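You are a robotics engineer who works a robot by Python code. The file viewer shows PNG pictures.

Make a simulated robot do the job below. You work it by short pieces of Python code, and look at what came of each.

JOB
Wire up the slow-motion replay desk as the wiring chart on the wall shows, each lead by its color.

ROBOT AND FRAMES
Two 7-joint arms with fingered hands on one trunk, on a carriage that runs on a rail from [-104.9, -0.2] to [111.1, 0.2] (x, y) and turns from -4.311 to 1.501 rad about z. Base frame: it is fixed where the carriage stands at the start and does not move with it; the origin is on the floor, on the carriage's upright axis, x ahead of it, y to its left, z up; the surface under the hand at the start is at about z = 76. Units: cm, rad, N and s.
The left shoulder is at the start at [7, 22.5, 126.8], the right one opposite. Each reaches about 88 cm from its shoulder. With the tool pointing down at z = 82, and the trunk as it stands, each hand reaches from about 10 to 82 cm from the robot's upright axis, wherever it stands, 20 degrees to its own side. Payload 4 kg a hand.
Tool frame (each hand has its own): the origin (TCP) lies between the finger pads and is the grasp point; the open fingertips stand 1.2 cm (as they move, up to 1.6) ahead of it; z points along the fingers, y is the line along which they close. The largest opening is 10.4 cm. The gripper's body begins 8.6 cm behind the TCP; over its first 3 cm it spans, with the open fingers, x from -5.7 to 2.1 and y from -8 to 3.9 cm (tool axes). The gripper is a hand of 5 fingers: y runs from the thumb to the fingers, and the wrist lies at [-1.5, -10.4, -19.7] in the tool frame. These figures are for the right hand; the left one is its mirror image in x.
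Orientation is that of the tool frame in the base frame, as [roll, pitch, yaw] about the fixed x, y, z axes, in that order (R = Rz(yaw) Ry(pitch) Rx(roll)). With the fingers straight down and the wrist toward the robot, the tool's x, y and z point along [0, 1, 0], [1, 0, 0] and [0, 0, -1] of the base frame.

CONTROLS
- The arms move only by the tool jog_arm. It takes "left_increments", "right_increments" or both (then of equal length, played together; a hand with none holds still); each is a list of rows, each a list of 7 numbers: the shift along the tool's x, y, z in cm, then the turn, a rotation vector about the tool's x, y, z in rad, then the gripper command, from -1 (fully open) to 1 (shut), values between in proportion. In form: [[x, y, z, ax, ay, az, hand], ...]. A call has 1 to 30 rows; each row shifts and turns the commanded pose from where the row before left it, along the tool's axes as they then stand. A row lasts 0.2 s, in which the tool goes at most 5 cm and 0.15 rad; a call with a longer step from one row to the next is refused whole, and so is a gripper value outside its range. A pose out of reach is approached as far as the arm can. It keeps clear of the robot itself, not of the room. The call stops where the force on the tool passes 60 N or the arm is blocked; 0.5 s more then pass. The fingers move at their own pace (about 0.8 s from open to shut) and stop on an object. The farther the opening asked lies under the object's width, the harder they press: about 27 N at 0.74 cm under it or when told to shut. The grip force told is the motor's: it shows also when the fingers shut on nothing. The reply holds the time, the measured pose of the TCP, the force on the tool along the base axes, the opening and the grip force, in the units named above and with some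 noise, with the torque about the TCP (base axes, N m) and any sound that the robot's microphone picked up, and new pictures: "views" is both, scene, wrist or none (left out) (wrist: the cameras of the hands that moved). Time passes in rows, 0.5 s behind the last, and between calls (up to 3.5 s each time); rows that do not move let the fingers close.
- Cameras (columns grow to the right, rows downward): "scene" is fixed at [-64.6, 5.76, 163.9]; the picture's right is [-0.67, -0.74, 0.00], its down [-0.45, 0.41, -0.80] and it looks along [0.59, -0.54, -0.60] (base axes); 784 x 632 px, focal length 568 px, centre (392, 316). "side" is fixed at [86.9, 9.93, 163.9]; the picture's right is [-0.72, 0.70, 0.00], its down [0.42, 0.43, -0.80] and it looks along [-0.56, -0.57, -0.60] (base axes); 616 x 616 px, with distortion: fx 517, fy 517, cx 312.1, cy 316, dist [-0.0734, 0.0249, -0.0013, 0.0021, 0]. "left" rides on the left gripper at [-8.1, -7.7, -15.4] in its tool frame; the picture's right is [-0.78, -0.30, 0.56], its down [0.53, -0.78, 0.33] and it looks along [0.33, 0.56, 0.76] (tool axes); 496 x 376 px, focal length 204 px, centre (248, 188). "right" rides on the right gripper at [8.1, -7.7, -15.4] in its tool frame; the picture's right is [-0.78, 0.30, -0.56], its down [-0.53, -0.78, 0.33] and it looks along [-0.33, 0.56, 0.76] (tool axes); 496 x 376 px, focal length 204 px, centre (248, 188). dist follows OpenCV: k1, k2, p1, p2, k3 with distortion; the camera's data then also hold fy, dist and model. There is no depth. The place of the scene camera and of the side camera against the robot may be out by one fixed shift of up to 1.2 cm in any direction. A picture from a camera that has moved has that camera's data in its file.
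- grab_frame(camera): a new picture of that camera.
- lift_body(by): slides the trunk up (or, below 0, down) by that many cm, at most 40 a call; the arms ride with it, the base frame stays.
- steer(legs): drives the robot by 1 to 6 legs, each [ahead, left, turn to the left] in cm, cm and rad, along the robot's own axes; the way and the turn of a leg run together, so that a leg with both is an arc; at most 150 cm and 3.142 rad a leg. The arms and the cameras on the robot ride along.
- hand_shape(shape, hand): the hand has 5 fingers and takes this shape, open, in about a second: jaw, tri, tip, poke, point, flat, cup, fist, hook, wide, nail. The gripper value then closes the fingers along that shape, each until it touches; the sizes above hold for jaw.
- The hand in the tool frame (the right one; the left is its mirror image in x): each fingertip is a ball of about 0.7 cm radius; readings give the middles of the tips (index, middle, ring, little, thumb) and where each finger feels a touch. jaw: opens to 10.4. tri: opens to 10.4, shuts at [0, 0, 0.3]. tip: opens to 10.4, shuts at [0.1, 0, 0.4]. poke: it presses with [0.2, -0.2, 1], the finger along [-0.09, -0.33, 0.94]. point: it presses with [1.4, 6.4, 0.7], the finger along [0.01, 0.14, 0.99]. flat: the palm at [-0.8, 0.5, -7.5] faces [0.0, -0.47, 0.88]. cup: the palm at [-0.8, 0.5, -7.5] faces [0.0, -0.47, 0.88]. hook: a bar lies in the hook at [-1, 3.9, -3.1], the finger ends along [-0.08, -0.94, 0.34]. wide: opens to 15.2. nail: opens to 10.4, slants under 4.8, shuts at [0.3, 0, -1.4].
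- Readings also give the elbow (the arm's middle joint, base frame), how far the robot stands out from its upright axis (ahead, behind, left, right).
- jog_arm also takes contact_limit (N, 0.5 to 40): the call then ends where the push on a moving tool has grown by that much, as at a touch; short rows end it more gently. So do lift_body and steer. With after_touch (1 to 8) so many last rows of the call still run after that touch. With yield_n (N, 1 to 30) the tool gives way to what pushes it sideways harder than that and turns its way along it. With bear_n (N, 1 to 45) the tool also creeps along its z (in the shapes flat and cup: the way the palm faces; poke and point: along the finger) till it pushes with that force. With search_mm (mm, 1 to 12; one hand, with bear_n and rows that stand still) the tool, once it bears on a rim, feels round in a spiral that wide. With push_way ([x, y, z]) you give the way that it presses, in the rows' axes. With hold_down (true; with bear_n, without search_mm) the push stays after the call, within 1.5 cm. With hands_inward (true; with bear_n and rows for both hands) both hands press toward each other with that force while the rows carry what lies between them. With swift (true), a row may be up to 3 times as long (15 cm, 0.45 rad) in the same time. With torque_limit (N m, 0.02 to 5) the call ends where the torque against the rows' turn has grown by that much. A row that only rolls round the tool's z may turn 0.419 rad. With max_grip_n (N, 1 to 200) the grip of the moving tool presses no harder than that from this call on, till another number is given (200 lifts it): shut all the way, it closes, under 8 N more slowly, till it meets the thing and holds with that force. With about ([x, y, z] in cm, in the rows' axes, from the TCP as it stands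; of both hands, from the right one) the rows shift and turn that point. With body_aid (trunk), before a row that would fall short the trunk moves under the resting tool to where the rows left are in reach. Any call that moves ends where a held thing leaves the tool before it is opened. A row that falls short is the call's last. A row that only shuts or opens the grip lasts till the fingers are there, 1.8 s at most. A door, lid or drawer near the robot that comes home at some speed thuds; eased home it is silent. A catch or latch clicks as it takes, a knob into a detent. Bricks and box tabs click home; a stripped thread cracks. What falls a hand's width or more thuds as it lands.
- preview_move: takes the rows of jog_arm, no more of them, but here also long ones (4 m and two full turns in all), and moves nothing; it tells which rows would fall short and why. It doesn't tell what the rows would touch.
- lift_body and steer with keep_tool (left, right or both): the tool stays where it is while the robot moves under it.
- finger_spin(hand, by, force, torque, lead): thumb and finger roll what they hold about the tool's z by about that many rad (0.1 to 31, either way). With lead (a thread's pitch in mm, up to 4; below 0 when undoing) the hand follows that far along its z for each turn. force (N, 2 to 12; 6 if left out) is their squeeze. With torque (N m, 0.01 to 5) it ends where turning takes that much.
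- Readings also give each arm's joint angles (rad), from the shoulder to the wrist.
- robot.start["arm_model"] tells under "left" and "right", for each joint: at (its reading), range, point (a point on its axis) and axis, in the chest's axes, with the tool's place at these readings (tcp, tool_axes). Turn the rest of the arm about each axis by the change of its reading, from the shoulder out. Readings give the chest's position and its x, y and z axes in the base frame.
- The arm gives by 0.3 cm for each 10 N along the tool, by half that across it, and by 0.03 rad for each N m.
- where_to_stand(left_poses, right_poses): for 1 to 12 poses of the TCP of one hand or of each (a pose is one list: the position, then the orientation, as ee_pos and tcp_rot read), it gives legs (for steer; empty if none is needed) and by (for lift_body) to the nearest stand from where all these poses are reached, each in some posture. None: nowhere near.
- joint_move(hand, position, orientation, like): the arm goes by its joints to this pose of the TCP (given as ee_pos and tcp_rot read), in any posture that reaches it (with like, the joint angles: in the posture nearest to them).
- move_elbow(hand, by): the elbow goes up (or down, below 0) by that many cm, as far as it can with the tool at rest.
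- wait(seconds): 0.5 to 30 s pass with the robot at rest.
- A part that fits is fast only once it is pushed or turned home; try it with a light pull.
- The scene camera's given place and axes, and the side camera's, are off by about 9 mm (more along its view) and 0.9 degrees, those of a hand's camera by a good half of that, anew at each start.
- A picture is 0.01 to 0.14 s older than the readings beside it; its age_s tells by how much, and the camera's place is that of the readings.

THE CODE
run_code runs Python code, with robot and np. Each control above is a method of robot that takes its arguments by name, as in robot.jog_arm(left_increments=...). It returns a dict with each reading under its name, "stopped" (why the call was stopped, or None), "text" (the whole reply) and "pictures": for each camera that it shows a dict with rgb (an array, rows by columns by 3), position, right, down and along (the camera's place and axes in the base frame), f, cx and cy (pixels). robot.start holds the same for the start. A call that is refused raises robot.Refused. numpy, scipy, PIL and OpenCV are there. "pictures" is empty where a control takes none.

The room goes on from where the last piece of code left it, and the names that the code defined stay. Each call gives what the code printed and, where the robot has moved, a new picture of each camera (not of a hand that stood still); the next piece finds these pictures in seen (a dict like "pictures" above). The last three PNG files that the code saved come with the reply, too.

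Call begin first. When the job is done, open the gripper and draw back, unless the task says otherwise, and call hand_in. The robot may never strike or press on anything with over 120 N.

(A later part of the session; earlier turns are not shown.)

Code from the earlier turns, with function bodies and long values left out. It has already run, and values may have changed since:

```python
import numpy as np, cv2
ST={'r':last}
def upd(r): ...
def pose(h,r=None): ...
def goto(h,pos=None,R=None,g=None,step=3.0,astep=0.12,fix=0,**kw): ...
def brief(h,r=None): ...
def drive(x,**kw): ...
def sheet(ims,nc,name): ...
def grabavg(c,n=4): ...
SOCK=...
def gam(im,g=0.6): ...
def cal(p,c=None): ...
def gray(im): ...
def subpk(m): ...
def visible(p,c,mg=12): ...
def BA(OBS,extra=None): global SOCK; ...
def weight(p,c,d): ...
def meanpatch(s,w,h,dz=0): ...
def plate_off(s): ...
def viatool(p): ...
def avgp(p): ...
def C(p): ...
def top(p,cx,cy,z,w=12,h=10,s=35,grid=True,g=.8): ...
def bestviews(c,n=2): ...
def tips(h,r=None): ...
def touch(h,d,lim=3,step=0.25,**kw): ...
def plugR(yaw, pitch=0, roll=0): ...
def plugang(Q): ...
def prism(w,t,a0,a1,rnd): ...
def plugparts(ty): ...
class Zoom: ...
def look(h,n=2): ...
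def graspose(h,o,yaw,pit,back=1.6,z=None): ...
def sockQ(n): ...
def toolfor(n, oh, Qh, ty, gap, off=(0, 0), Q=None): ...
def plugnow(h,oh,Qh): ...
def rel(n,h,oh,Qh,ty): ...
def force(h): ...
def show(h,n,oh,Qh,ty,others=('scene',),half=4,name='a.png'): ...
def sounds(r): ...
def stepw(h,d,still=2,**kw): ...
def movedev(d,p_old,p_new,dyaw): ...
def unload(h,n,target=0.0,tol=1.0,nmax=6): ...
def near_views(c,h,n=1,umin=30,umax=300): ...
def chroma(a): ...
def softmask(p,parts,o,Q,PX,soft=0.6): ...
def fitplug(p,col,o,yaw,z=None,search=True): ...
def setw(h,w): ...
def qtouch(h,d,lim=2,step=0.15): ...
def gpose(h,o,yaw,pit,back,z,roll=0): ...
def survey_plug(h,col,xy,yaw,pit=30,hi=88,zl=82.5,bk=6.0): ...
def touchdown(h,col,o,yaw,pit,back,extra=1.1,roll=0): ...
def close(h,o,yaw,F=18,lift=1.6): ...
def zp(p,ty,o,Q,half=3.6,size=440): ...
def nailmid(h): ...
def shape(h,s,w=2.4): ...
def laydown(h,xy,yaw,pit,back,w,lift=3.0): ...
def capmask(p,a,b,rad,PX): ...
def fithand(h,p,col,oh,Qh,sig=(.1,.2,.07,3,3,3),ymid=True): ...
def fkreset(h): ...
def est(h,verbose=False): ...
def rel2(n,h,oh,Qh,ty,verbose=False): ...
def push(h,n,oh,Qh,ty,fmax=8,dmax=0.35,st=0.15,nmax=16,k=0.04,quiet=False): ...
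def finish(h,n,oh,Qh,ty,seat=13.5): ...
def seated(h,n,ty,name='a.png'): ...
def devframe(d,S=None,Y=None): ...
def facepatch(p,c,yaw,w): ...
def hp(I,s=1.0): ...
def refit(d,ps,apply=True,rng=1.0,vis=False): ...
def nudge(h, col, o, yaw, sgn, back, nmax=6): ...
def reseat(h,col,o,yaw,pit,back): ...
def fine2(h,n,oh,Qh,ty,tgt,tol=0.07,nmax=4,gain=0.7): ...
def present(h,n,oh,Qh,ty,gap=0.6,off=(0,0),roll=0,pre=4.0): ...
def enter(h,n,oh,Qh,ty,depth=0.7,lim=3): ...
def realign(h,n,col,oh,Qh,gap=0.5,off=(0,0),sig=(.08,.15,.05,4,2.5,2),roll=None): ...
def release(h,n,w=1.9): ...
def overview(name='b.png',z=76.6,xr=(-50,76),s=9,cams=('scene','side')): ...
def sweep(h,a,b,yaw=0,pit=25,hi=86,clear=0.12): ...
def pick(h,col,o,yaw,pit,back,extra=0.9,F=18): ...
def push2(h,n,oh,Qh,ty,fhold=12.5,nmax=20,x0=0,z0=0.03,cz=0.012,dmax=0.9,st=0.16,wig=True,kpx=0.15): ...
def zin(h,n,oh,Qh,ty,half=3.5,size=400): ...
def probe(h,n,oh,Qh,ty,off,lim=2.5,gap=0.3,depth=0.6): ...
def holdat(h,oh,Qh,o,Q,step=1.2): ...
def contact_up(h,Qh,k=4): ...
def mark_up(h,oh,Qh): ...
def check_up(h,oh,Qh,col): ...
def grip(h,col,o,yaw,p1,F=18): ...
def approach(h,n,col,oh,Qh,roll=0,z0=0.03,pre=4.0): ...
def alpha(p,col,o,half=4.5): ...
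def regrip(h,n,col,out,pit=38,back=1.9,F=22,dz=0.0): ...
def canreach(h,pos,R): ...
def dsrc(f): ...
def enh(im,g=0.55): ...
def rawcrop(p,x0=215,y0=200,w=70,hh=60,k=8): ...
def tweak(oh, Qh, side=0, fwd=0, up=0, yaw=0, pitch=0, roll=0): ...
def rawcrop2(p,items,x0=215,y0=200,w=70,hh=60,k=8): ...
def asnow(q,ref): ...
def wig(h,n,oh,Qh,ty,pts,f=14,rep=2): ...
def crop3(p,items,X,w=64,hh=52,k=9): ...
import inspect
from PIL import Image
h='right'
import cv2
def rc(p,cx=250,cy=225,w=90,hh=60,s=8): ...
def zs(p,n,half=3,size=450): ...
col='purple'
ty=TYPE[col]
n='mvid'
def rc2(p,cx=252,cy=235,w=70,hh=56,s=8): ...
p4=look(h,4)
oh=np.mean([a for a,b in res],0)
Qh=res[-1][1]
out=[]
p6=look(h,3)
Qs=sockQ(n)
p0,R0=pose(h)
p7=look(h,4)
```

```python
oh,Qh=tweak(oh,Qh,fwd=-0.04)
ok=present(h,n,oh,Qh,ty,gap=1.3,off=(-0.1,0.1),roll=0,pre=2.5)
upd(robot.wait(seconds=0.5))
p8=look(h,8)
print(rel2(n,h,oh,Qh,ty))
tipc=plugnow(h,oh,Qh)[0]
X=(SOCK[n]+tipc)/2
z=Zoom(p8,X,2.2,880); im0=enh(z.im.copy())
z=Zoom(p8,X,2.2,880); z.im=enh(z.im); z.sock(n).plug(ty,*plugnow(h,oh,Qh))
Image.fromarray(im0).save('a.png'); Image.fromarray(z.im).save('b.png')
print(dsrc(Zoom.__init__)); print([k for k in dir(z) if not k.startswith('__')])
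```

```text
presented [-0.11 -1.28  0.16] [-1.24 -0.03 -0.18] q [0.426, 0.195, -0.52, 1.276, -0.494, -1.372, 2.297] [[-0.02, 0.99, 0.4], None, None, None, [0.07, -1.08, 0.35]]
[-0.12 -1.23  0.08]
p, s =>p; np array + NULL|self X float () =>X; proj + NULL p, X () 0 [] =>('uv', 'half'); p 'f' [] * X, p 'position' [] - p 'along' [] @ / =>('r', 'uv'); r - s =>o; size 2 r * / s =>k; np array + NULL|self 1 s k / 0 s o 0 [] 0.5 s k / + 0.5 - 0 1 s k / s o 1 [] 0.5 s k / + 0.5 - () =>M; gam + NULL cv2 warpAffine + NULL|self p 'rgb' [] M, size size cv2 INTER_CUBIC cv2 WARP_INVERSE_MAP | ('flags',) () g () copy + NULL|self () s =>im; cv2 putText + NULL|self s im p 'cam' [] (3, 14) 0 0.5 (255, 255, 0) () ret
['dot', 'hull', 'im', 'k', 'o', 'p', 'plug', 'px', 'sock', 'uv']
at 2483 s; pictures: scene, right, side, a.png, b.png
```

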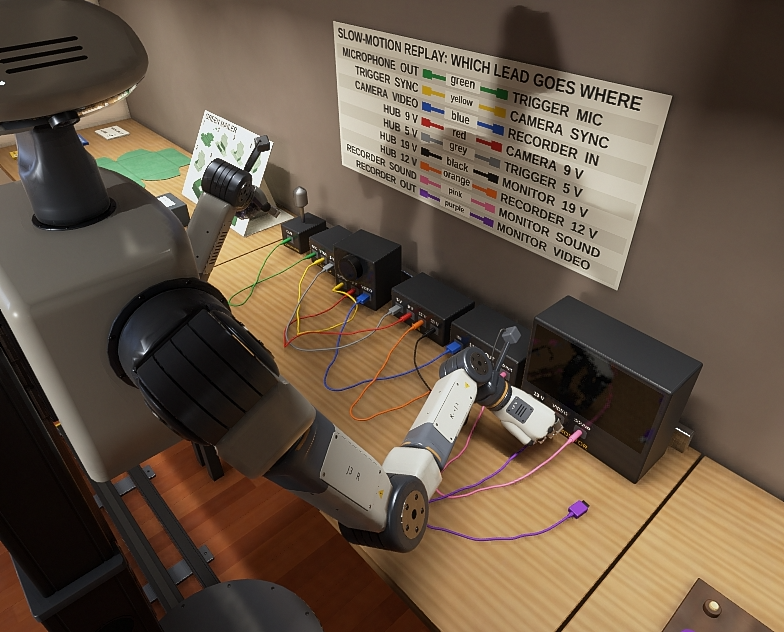

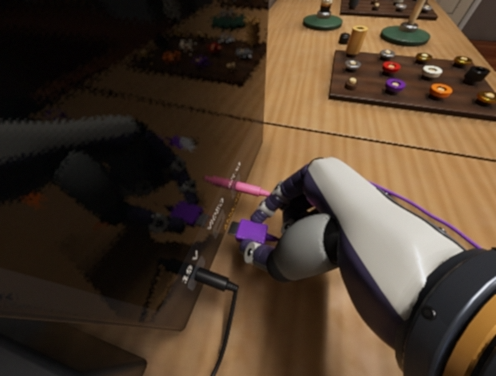

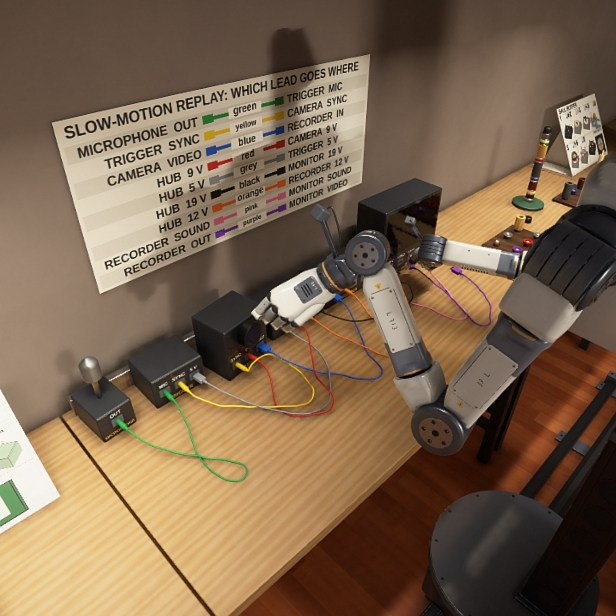

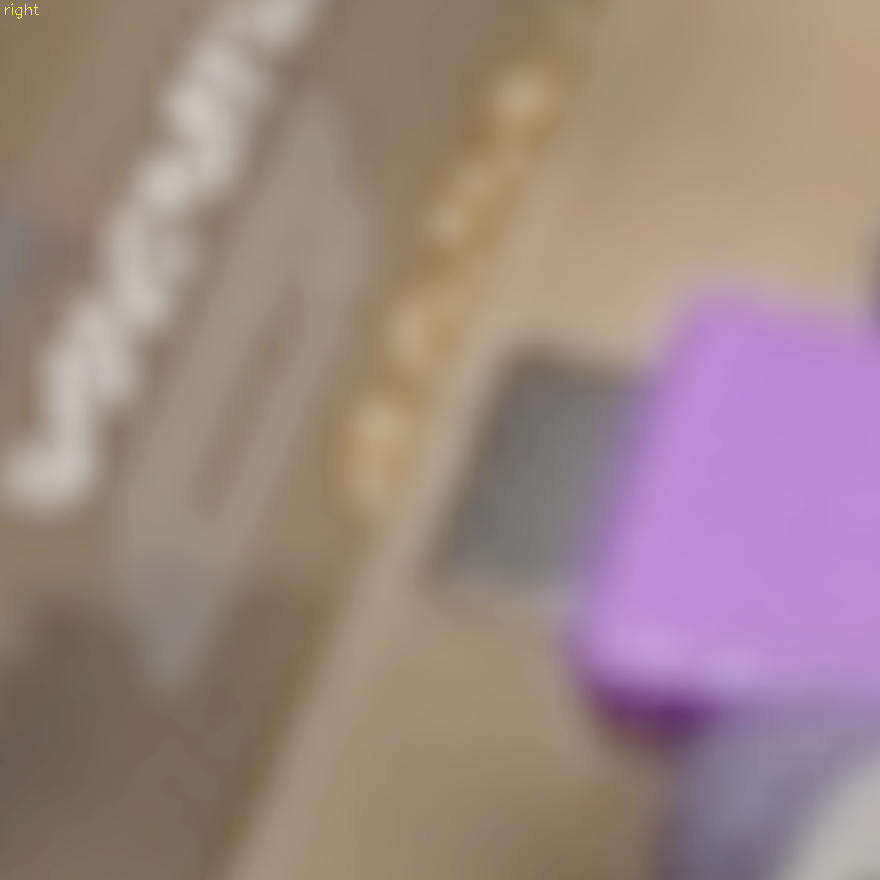

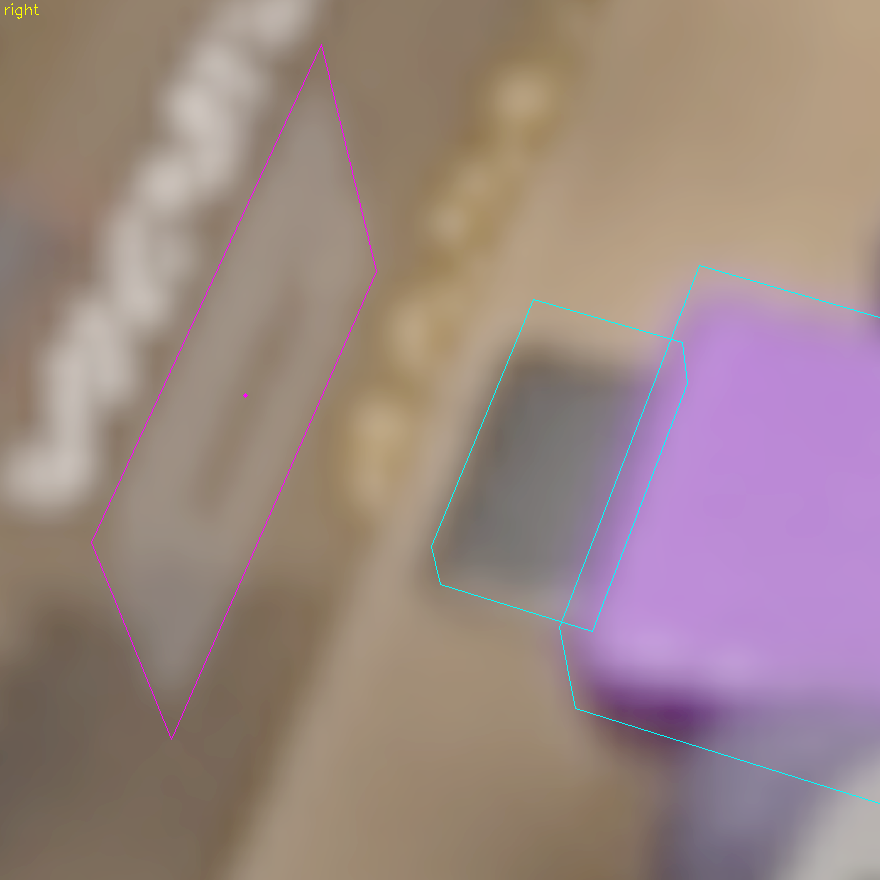

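```python
oh,Qh=tweak(oh,Qh,side=0.11,up=-0.08)
print(oh)
print(fine2(h,n,oh,Qh,ty,(0.0,-0.3,0.03)))
def creep(h,n,oh,Qh,ty,x0,z0,fmax=3.0,nmax=10,st=0.09):
    Qs=sockQ(n); log=[]
    for i in range(nmax):
        e=rel2(n,h,oh,Qh,ty); F=Qs.T@force(h)
        log.append('[%.2f %.2f %.2f|%.1f %.1f %.1f]'%(*e,*F))
        if -F[1]>fmax and i>0: break
        d=np.array([np.clip(0.6*(x0-e[0]),-.1,.1),st,np.clip(0.6*(z0-e[2]),-.1,.1)])
        r=stepw(h,Qs@d,3)
        if r['stopped'] or sounds(r): print(sounds(r)); break
    print(' '.join(log)); return e,F
e,F=creep(h,n,oh,Qh,ty,0,0.03,fmax=4)
p9=look(h,4)
sheet([rc2(p7),rc2(p9)],2,'b.png')
Image.fromarray(zin(h,n,oh,Qh,ty,2.5,600)).save('a.png')
```

```text
[ 0.82 -0.05  1.82]
[ 0.01 -0.4   0.04]
[0.01 -0.40 0.04|-0.0 -0.5 -0.7] [0.02 -0.28 -0.06|0.4 0.2 -0.4] [0.04 -0.20 0.07|-0.2 -0.1 0.3] [0.02 -0.13 0.16|0.2 -0.4 0.2] [0.09 -0.06 0.08|0.5 -1.7 -0.3] [0.04 0.04 -0.03|0.3 -2.9 0.0] [0.01 0.08 0.02|0.4 -4.4 0.0]
at 2491 s; pictures: scene, right, side, b.png, a.png
```

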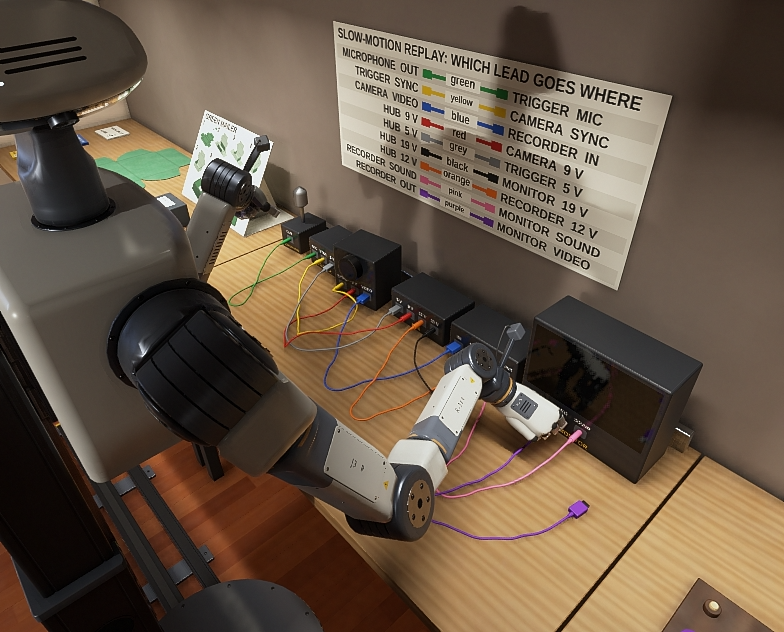

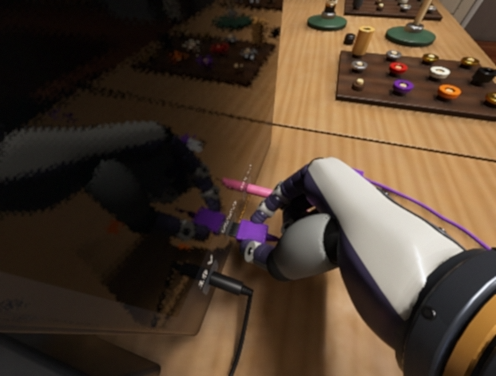

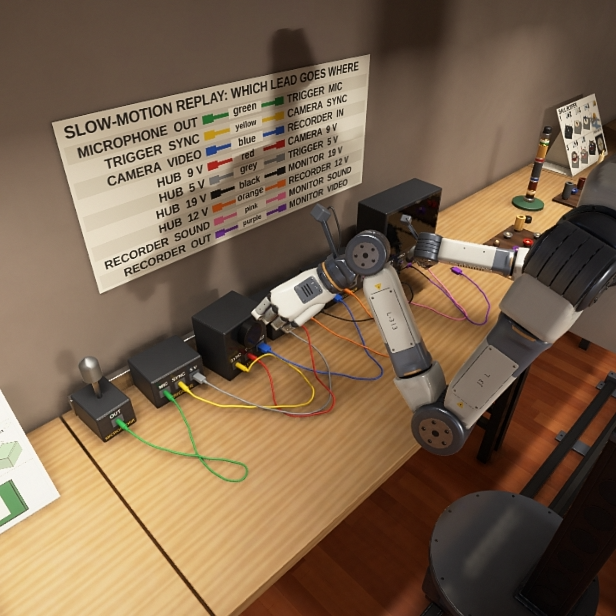

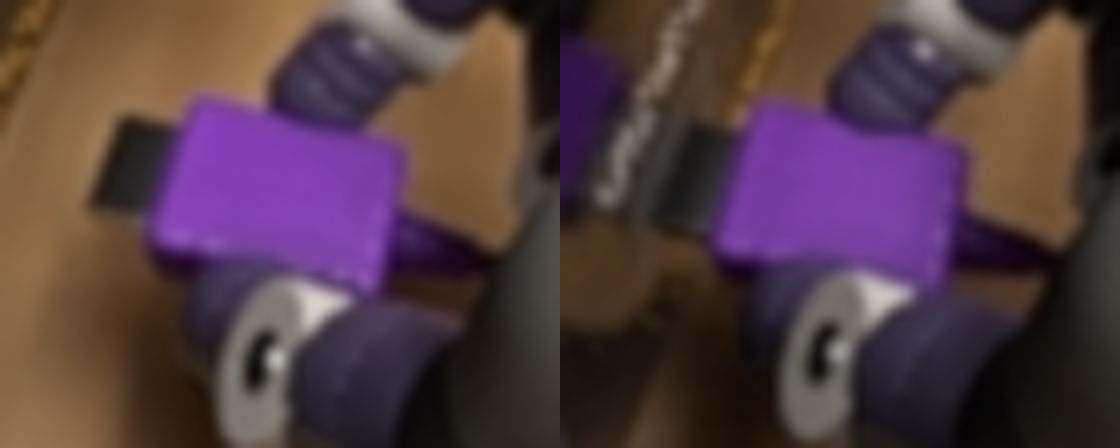

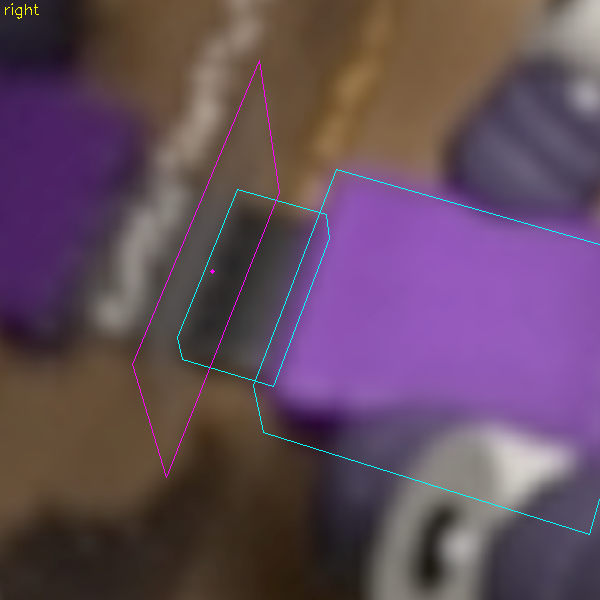

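```python
def scan(h,n,oh,Qh,ty,x0,z0,fmax=2.3,start=-0.3):
    Qs=sockQ(n); e=rel2(n,h,oh,Qh,ty)
    if e[1]>start+0.05: stepw(h,Qs[:,1]*(start-e[1]),3)
    fine2(h,n,oh,Qh,ty,(x0,start,z0),tol=0.05,nmax=4,gain=0.8)
    L=[]
    for i in range(10):
        e=rel2(n,h,oh,Qh,ty)
        d=np.array([np.clip(0.4*(x0-e[0]),-.06,.06),0.09,np.clip(0.4*(z0-e[2]),-.06,.06)])
        r=stepw(h,Qs@d,3); e=rel2(n,h,oh,Qh,ty); F=Qs.T@force(h)
        L.append(np.r_[e,F])
        if r['stopped'] or sounds(r) or -F[1]>fmax: break
    L=np.array(L); c=L[-L[:,4]>0.9]
    if len(c)==0: c=L[-1:]
    m=(c[:,1]+0.05*c[:,4]).mean()
    print('scan',(x0,z0),'at',c[:,[0,2]].mean(0).round(2),'depth %.2f'%m,'F',L[-1,3:].round(1),len(c))
    return m
for x0,z0 in [(-0.08,-0.15),(-0.12,-0.3),(-0.15,-0.45),(0.05,0.2)]:
    m=scan(h,n,oh,Qh,ty,x0,z0)
    if m>0.03: break
p9=look(h,4)
sheet([rc2(p7),rc2(p9)],2,'b.png')
```

```text
scan (-0.08, -0.15) at [-0.16 -0.23] depth -0.01 F [-0.6 -3.   0.2] 1
scan (-0.12, -0.3) at [-0.15 -0.3 ] depth -0.07 F [-0.  -3.1  0.7] 3
scan (-0.15, -0.45) at [-0.11 -0.44] depth -0.07 F [ 0.2 -3.1 -0.2] 2
scan (0.05, 0.2) at [0.02 0.21] depth 0.01 F [-0.6 -2.9  0.1] 3
at 2527 s; pictures: scene, side, b.png
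```

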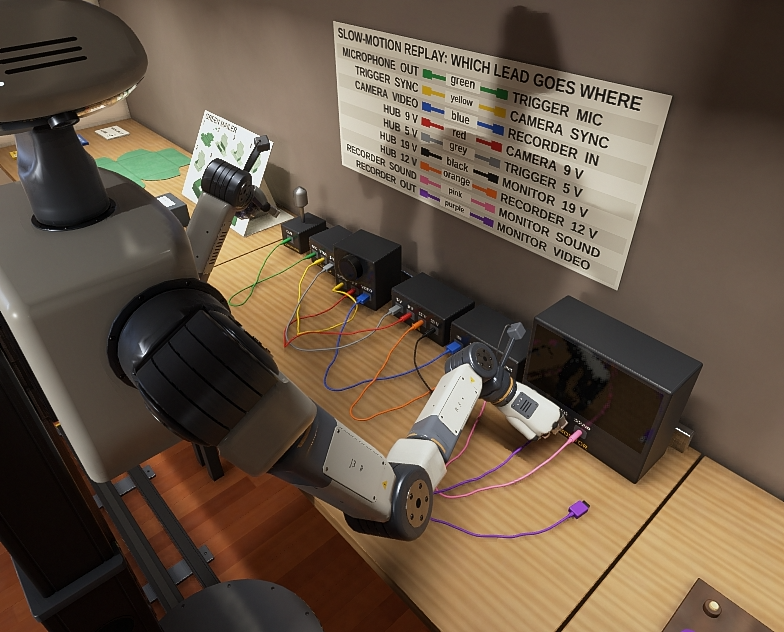

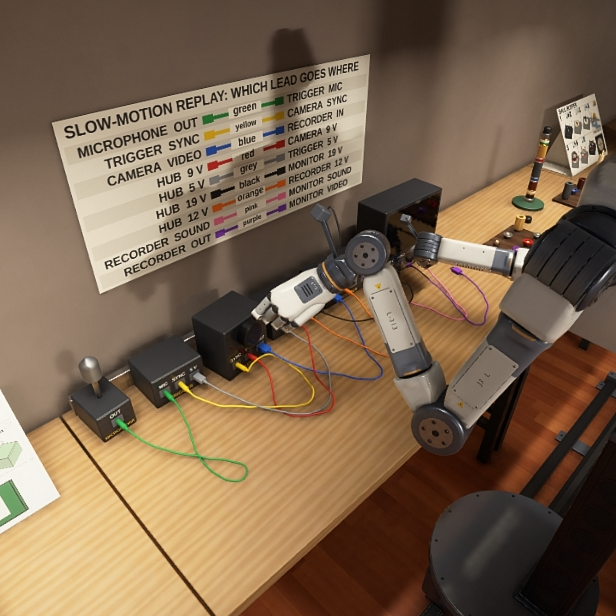

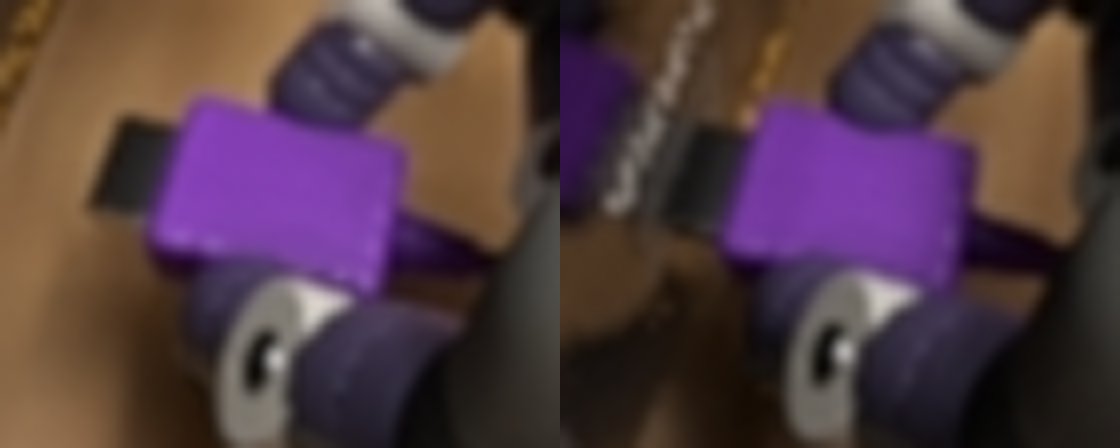

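```python
Qs=sockQ(n)
stepw(h,-Qs[:,1]*0.6,3)
p0,R0=pose(h); goto(h,p0-Qs[:,1]*3.5,R0,step=0.6)
upd(robot.wait(seconds=0.5)); brief(h); print(ST['r']['right_fingertips'][0],ST['r']['right_fingertips'][4])
p10=look(h,6)
def purp(p):
    a=p['rgb'].astype(float); return (a[...,2]-a[...,1])/(a.sum(2)+30)
def cont(p,s=12,cx=252,cy=235,w=70,hh=56,th=0.17):
    a=purp(p)[cy-hh//2:cy+hh//2,cx-w//2:cx+w//2]
    b=cv2.resize(a,None,fx=s,fy=s,interpolation=cv2.INTER_CUBIC)
    cs,_=cv2.findContours((b>th).astype(np.uint8),cv2.RETR_EXTERNAL,cv2.CHAIN_APPROX_NONE)
    return max(cs,key=cv2.contourArea)
im=rc(p10,252,235,70,56,12).copy()
cv2.drawContours(im,[cont(p4)],-1,(0,255,0),1); cv2.drawContours(im,[cont(p10)],-1,(255,255,0),1)
Image.fromarray(im).save('a.png')
sheet([rc2(p4),rc2(p10)],2,'b.png')
```

```text
ee_pos: [-29.02, -62.06, 80.97] | tcp_rot: [3.14, -0.644, -1.575] | wrist_force: [0.9, 0.4, 0.1] | mean force: [0.03, 0.24, 0.23] | moment: [-0.01, 0.01, 0.0] | gripper_width: 1.53 | grip_force: 10.2 | touch: [[0.1, 0.93, 0.44], -, -, -, [0.11, -1.21, 0.38]] | joint angles: [0.361, 0.232, -0.536, 1.391, -0.49, -1.422, 2.302]
[-0.01, 1.32, 0.38] [0.13, -1.66, 0.31]
at 2531 s; pictures: scene, right, side, a.png, b.png
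```

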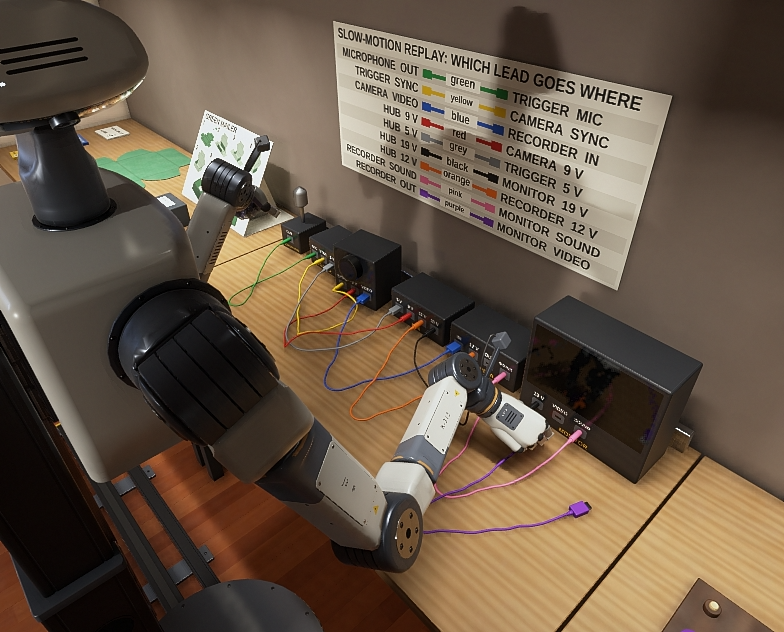

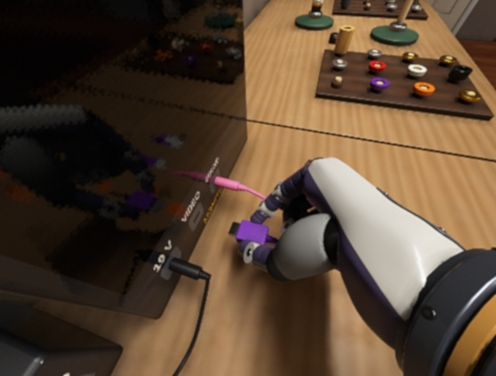

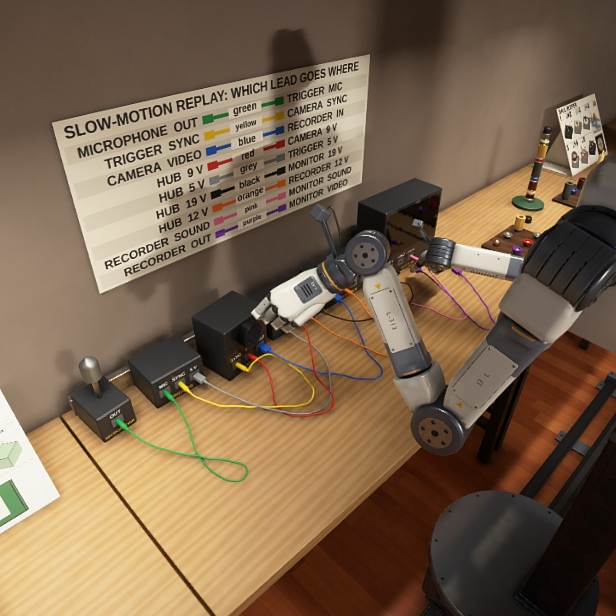

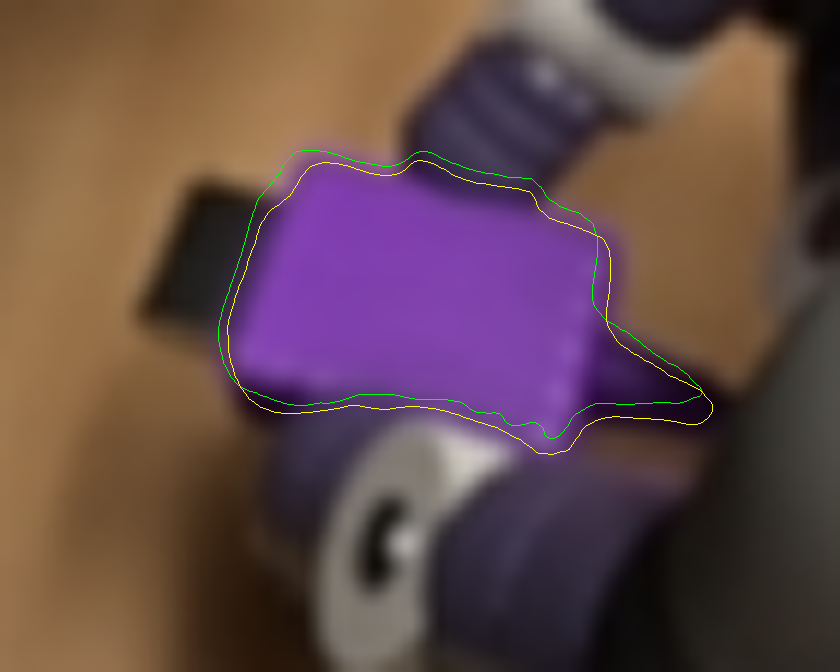

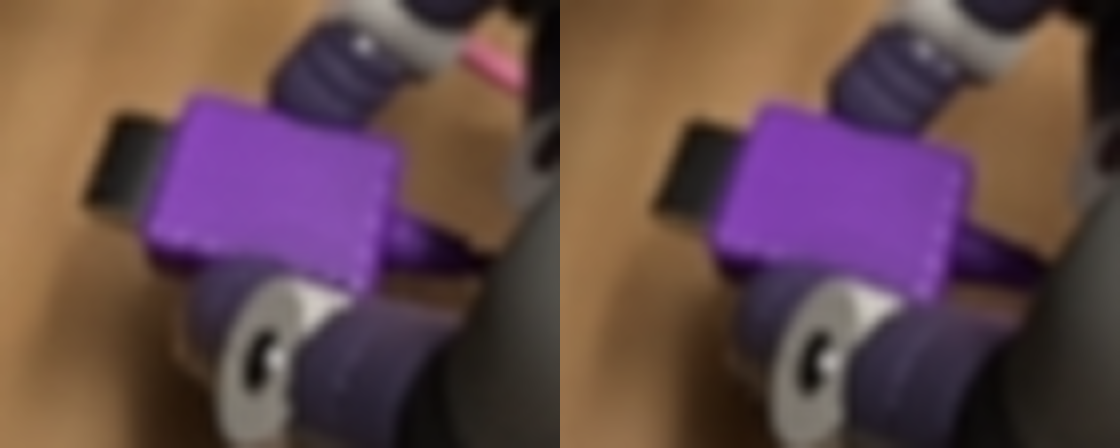

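```python
oh,Qh=tweak(oh,Qh,side=0.09,up=0.16,fwd=-0.06); print(oh); print(dsrc(rel2))
ok=present(h,n,oh,Qh,ty,gap=0.9,off=(0,-0.03),roll=0,pre=2.0)
upd(robot.wait(seconds=0.5))
p8=look(h,6); print(rel2(n,h,oh,Qh,ty),ST['r']['right_fingertips'][0],ST['r']['right_fingertips'][4])
X=(SOCK[n]+plugnow(h,oh,Qh)[0])/2
z=Zoom(p8,X,2.2,700); z.im=enh(z.im); z.sock(n).plug(ty,*plugnow(h,oh,Qh)); Image.fromarray(z.im).save('a.png')
```

```text
[ 0.87 -0.14  1.65]
est + NULL h, verbose () =>('t', 'R'); t, R oh, Qh None None 1 [] PT ty [] 'pl' [] * + @ + =>tip; sockQ + NULL n () T tip SOCK n [] - @ ret
presented [ 0.02 -0.91 -0.01] [-0.68 -0.03 -0.27] q [0.438, 0.199, -0.527, 1.255, -0.485, -1.354, 2.299] [[-0.01, 1.0, 0.38], None, None, None, [0.05, -1.13, 0.25]]
[ 0.03 -0.9  -0.01] [0.04, 1.41, 0.37] [0.1, -1.57, 0.26]
at 2536 s; pictures: scene, right, side, a.png
```

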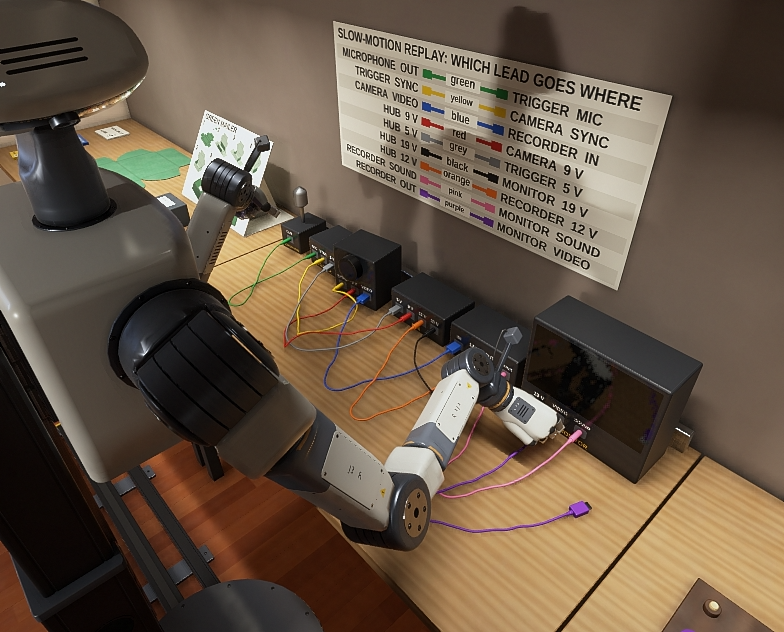

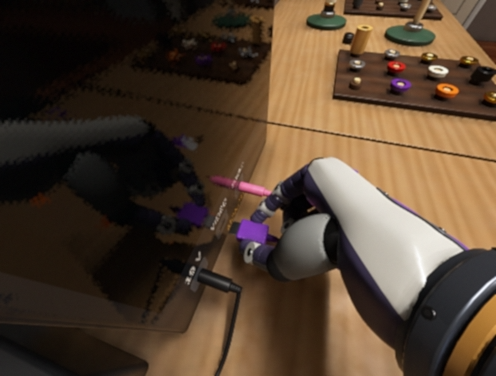

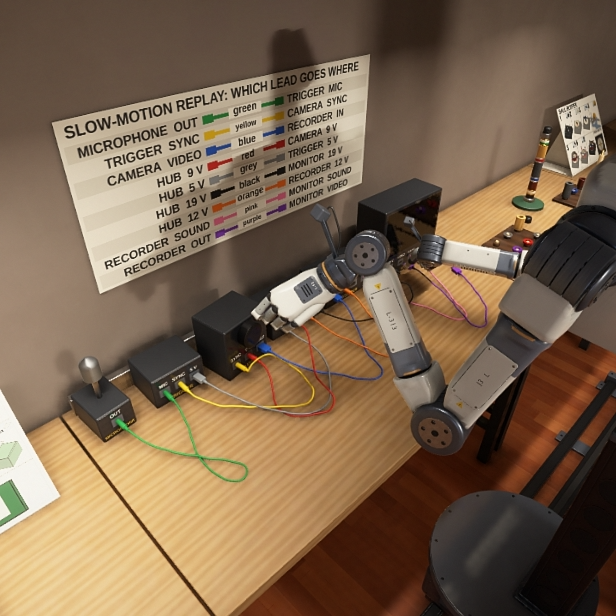

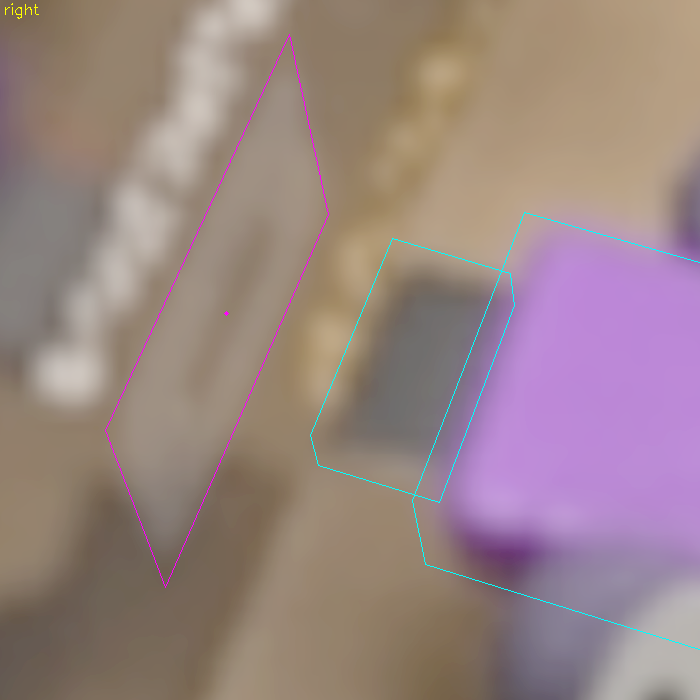

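```python
m=scan(h,n,oh,Qh,ty,-0.03,-0.02,fmax=2.3,start=-0.35)
pa=look(h,4)
s=push2(h,n,oh,Qh,ty,fhold=9,wig=False,x0=-0.03,z0=-0.04,nmax=8,cz=-0.008,st=0.12)
brief(h)
pb=look(h,4); sheet([rc2(p10),rc2(pa),rc2(pb)],2,'b.png')
```

```text
scan (-0.03, -0.02) at [0.05 0.02] depth 0.05 F [-0.3 -2.3  0.5] 1
[-0.04 0.21 -0.06|0.3 -3.0 0.4] [-0.02 0.32 0.02|0.2 -4.3 0.8] [-0.04 0.36 -0.05|-0.1 -5.9 1.0] [-0.05 0.47 -0.10|-0.1 -7.2 1.4] [-0.04 0.47 -0.10|0.2 -6.5 1.5] [-0.03 0.57 -0.01|-0.3 -8.7 1.2] w 1.41 21.9
ee_pos: [-29.41, -66.48, 80.54] | tcp_rot: [3.139, -0.642, -1.566] | wrist_force: [0.2, 8.7, 0.6] | mean force: [-0.16, 8.67, 1.18] | moment: [0.03, 0.0, -0.01] | gripper_width: 1.41 | grip_force: 21.9 | touch: [[-0.08, 1.0, 0.5], -, -, -, [0.06, -1.21, 0.32]] | joint angles: [0.483, 0.178, -0.522, 1.178, -0.485, -1.326, 2.297]
at 2550 s; pictures: scene, right, side, b.png
```

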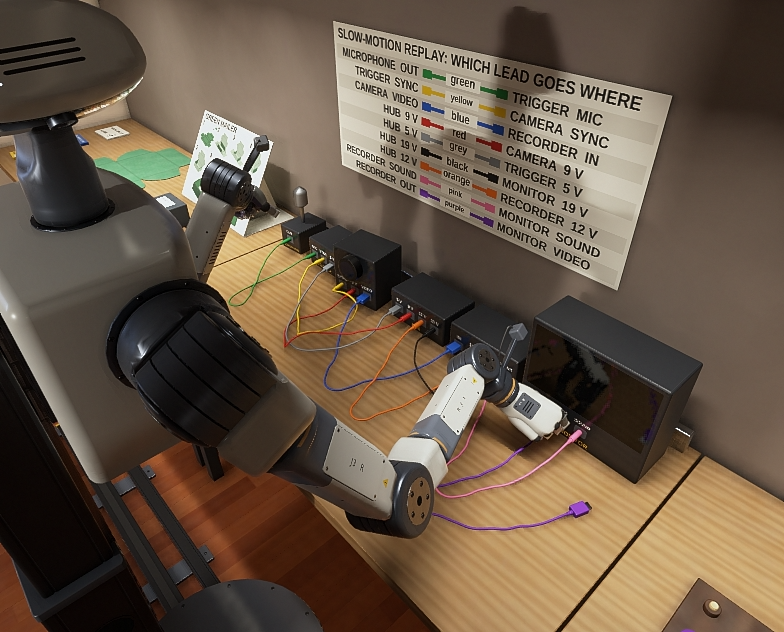

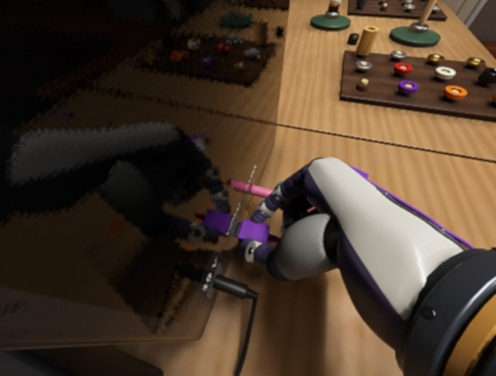

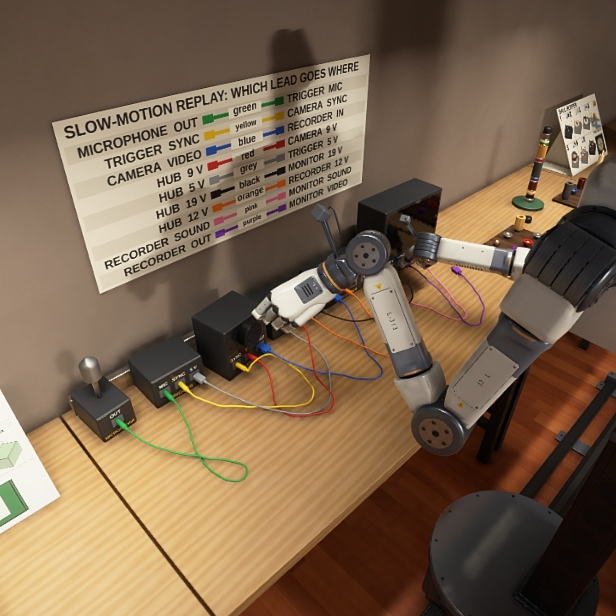

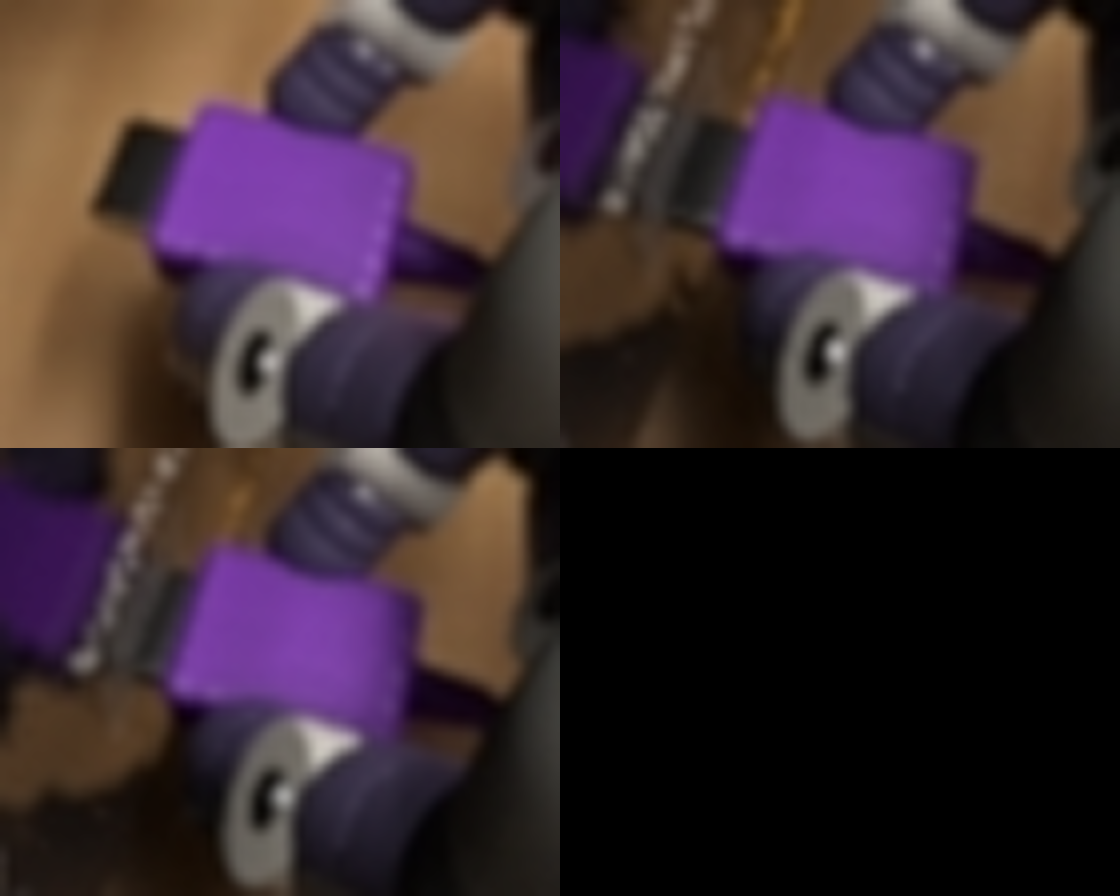

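```python
s=push2(h,n,oh,Qh,ty,fhold=13,wig=False,x0=-0.03,z0=-0.02,nmax=10,cz=0,st=0.14)
brief(h)
pc=look(h,4); sheet([rc2(pb),rc2(pc)],2,'b.png')
```

```text
[0.02 0.62 -0.05|-1.0 -9.6 1.4] [-0.03 0.67 -0.01|-0.5 -11.1 1.5] [-0.06 0.90 0.09|-0.2 -9.0 1.1]['heard: snap'] w 1.4 21.7
ee_pos: [-29.42, -66.83, 80.64] | tcp_rot: [3.138, -0.641, -1.566] | wrist_force: [0.2, 9.3, 0.8] | mean force: [-0.01, 9.03, 1.1] | moment: [-0.02, 0.0, 0.04] | gripper_width: 1.4 | grip_force: 21.7 | touch: [[0.01, 1.0, 0.39], -, -, -, [0.09, -1.12, 0.3]] | joint angles: [0.494, 0.175, -0.52, 1.162, -0.485, -1.319, 2.295] | heard: snap
at 2553 s; pictures: scene, right, side, b.png
```

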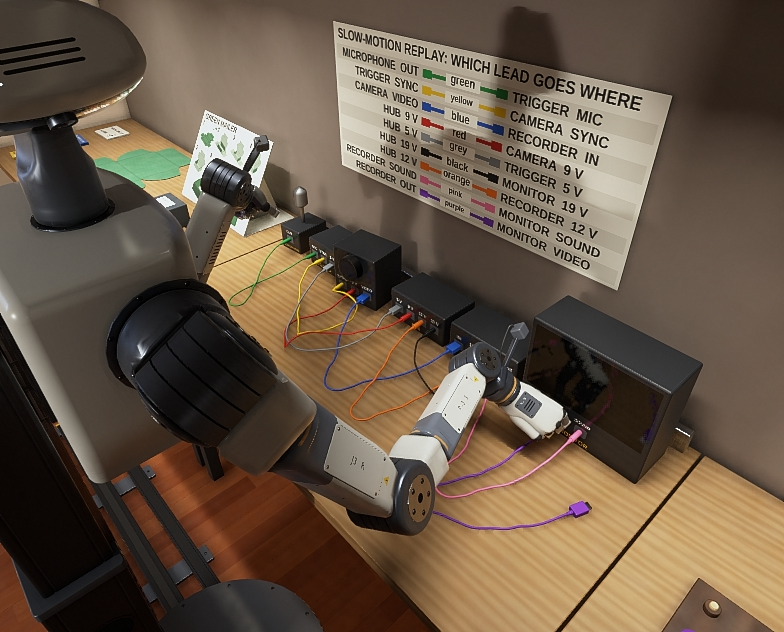

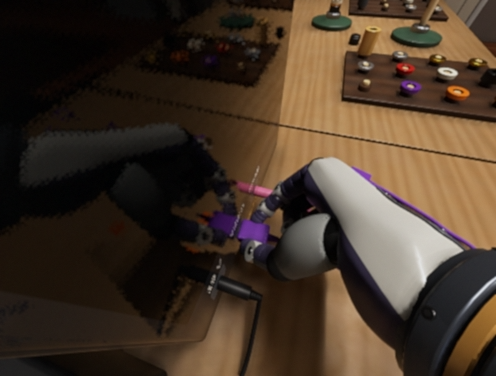

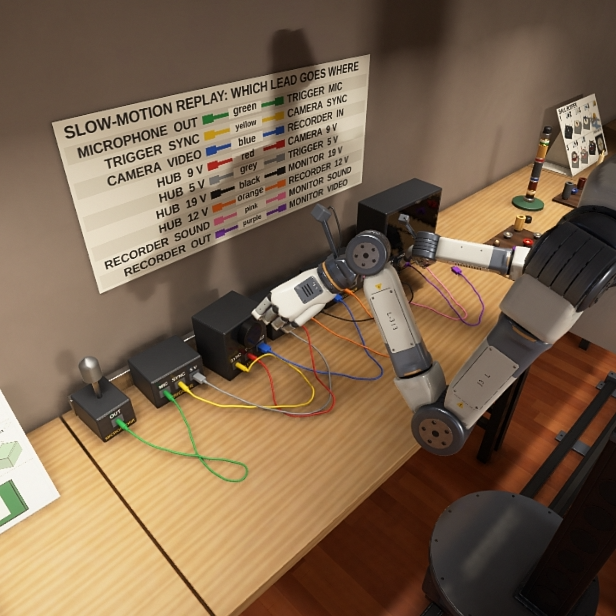

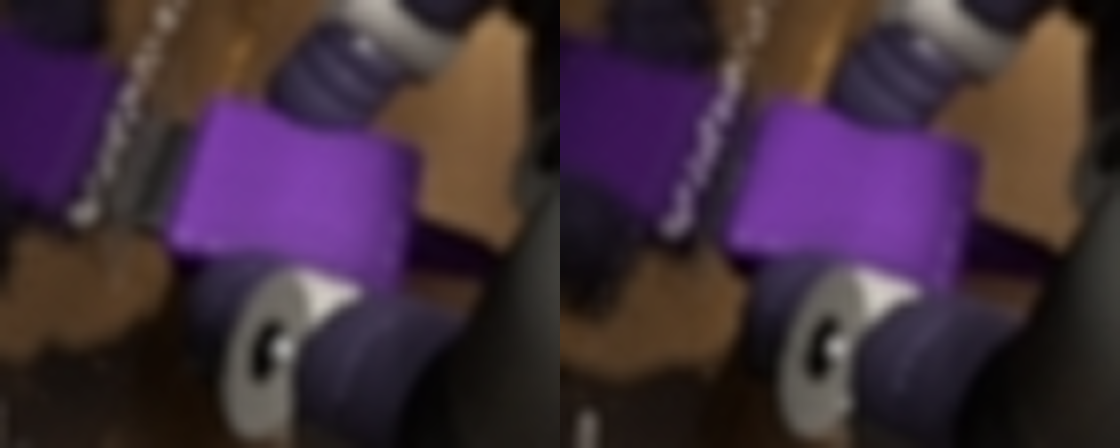

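```python
finish(h,n,oh,Qh,ty,seat=13)
brief(h)
pN=look(h,4)
sheet([enh(Zoom(pN,SOCK['mvid'],4,600).im)],1,'a.png')
```

```text
[-0.07 0.99 0.04|0.2 -9.1 0.7] [0.06 1.05 0.03|0.0 -12.2 0.8] [0.01 1.06 -0.01|1.8 -15.4 0.4] w 1.41 21.9
pull test [0.5  3.29 0.79] moved -0.0 depth 0.78 [] [-0.75  1.02  1.29]
ee_pos: [-29.41, -60.0, 85.54] | tcp_rot: [3.138, -0.646, -1.565] | wrist_force: [0.2, 0.2, -0.4] | moment: [-0.01, -0.01, 0.01] | gripper_width: 2.71 | grip_force: 0.0 | joint angles: [0.321, 0.281, -0.518, 1.606, -0.461, -1.55, 2.215]
at 2571 s; pictures: scene, right, side, a.png
```

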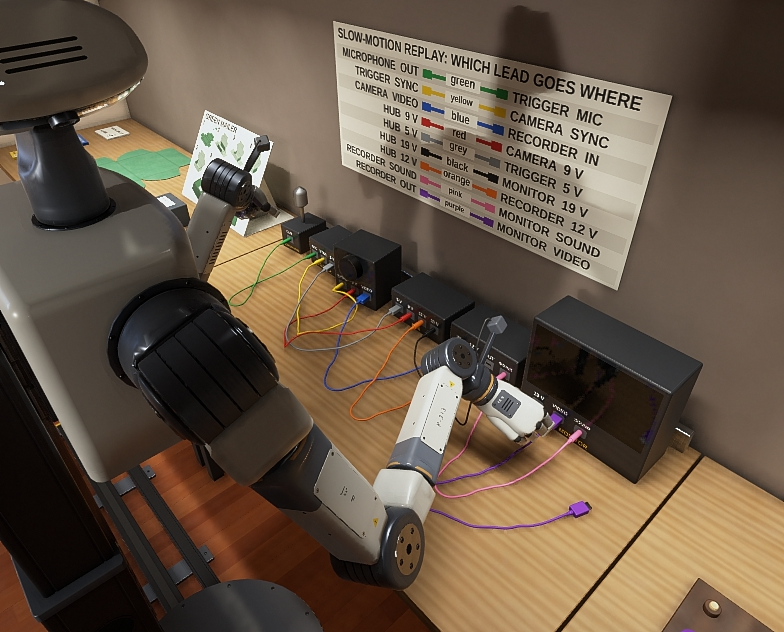

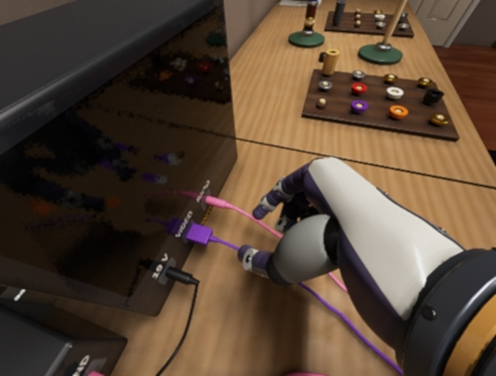

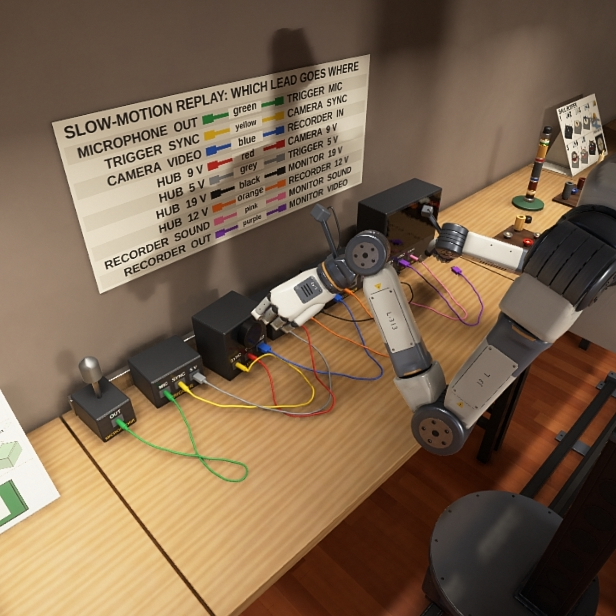

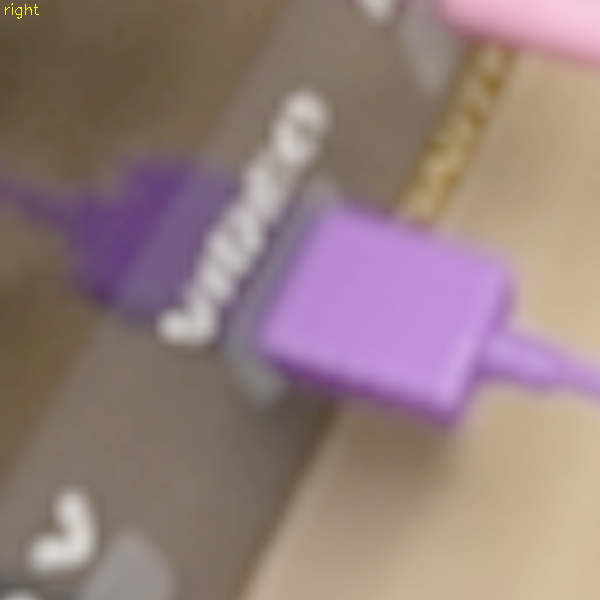

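```python
p0,R0=pose(h); goto(h,(p0[0],-54,89),R0,step=1.5)
drive(-6)
n='rout'
ps=cal(grabavg('side'))
Image.fromarray(top(ps,-35,-50,76.5,w=36,h=30,s=20)).save('b.png')
shape(h,'tip',3.2)
p,o,yaw,s=survey_plug(h,col,(-43.6,-57.5),-20,pit=37)
print(ST['r']['right_joint angles'])
sheet([zp(p,ty,o,plugR(yaw),size=500)],1,'a.png')
```

```text
goto off by 0.49 0.006
fit [-43.19 -57.55  76.45] -22.0 0.95
[0.143, 0.311, -0.386, 1.684, -0.541, -1.695, 2.407]
at 2577 s; pictures: scene, right, left, side, b.png, a.png
```

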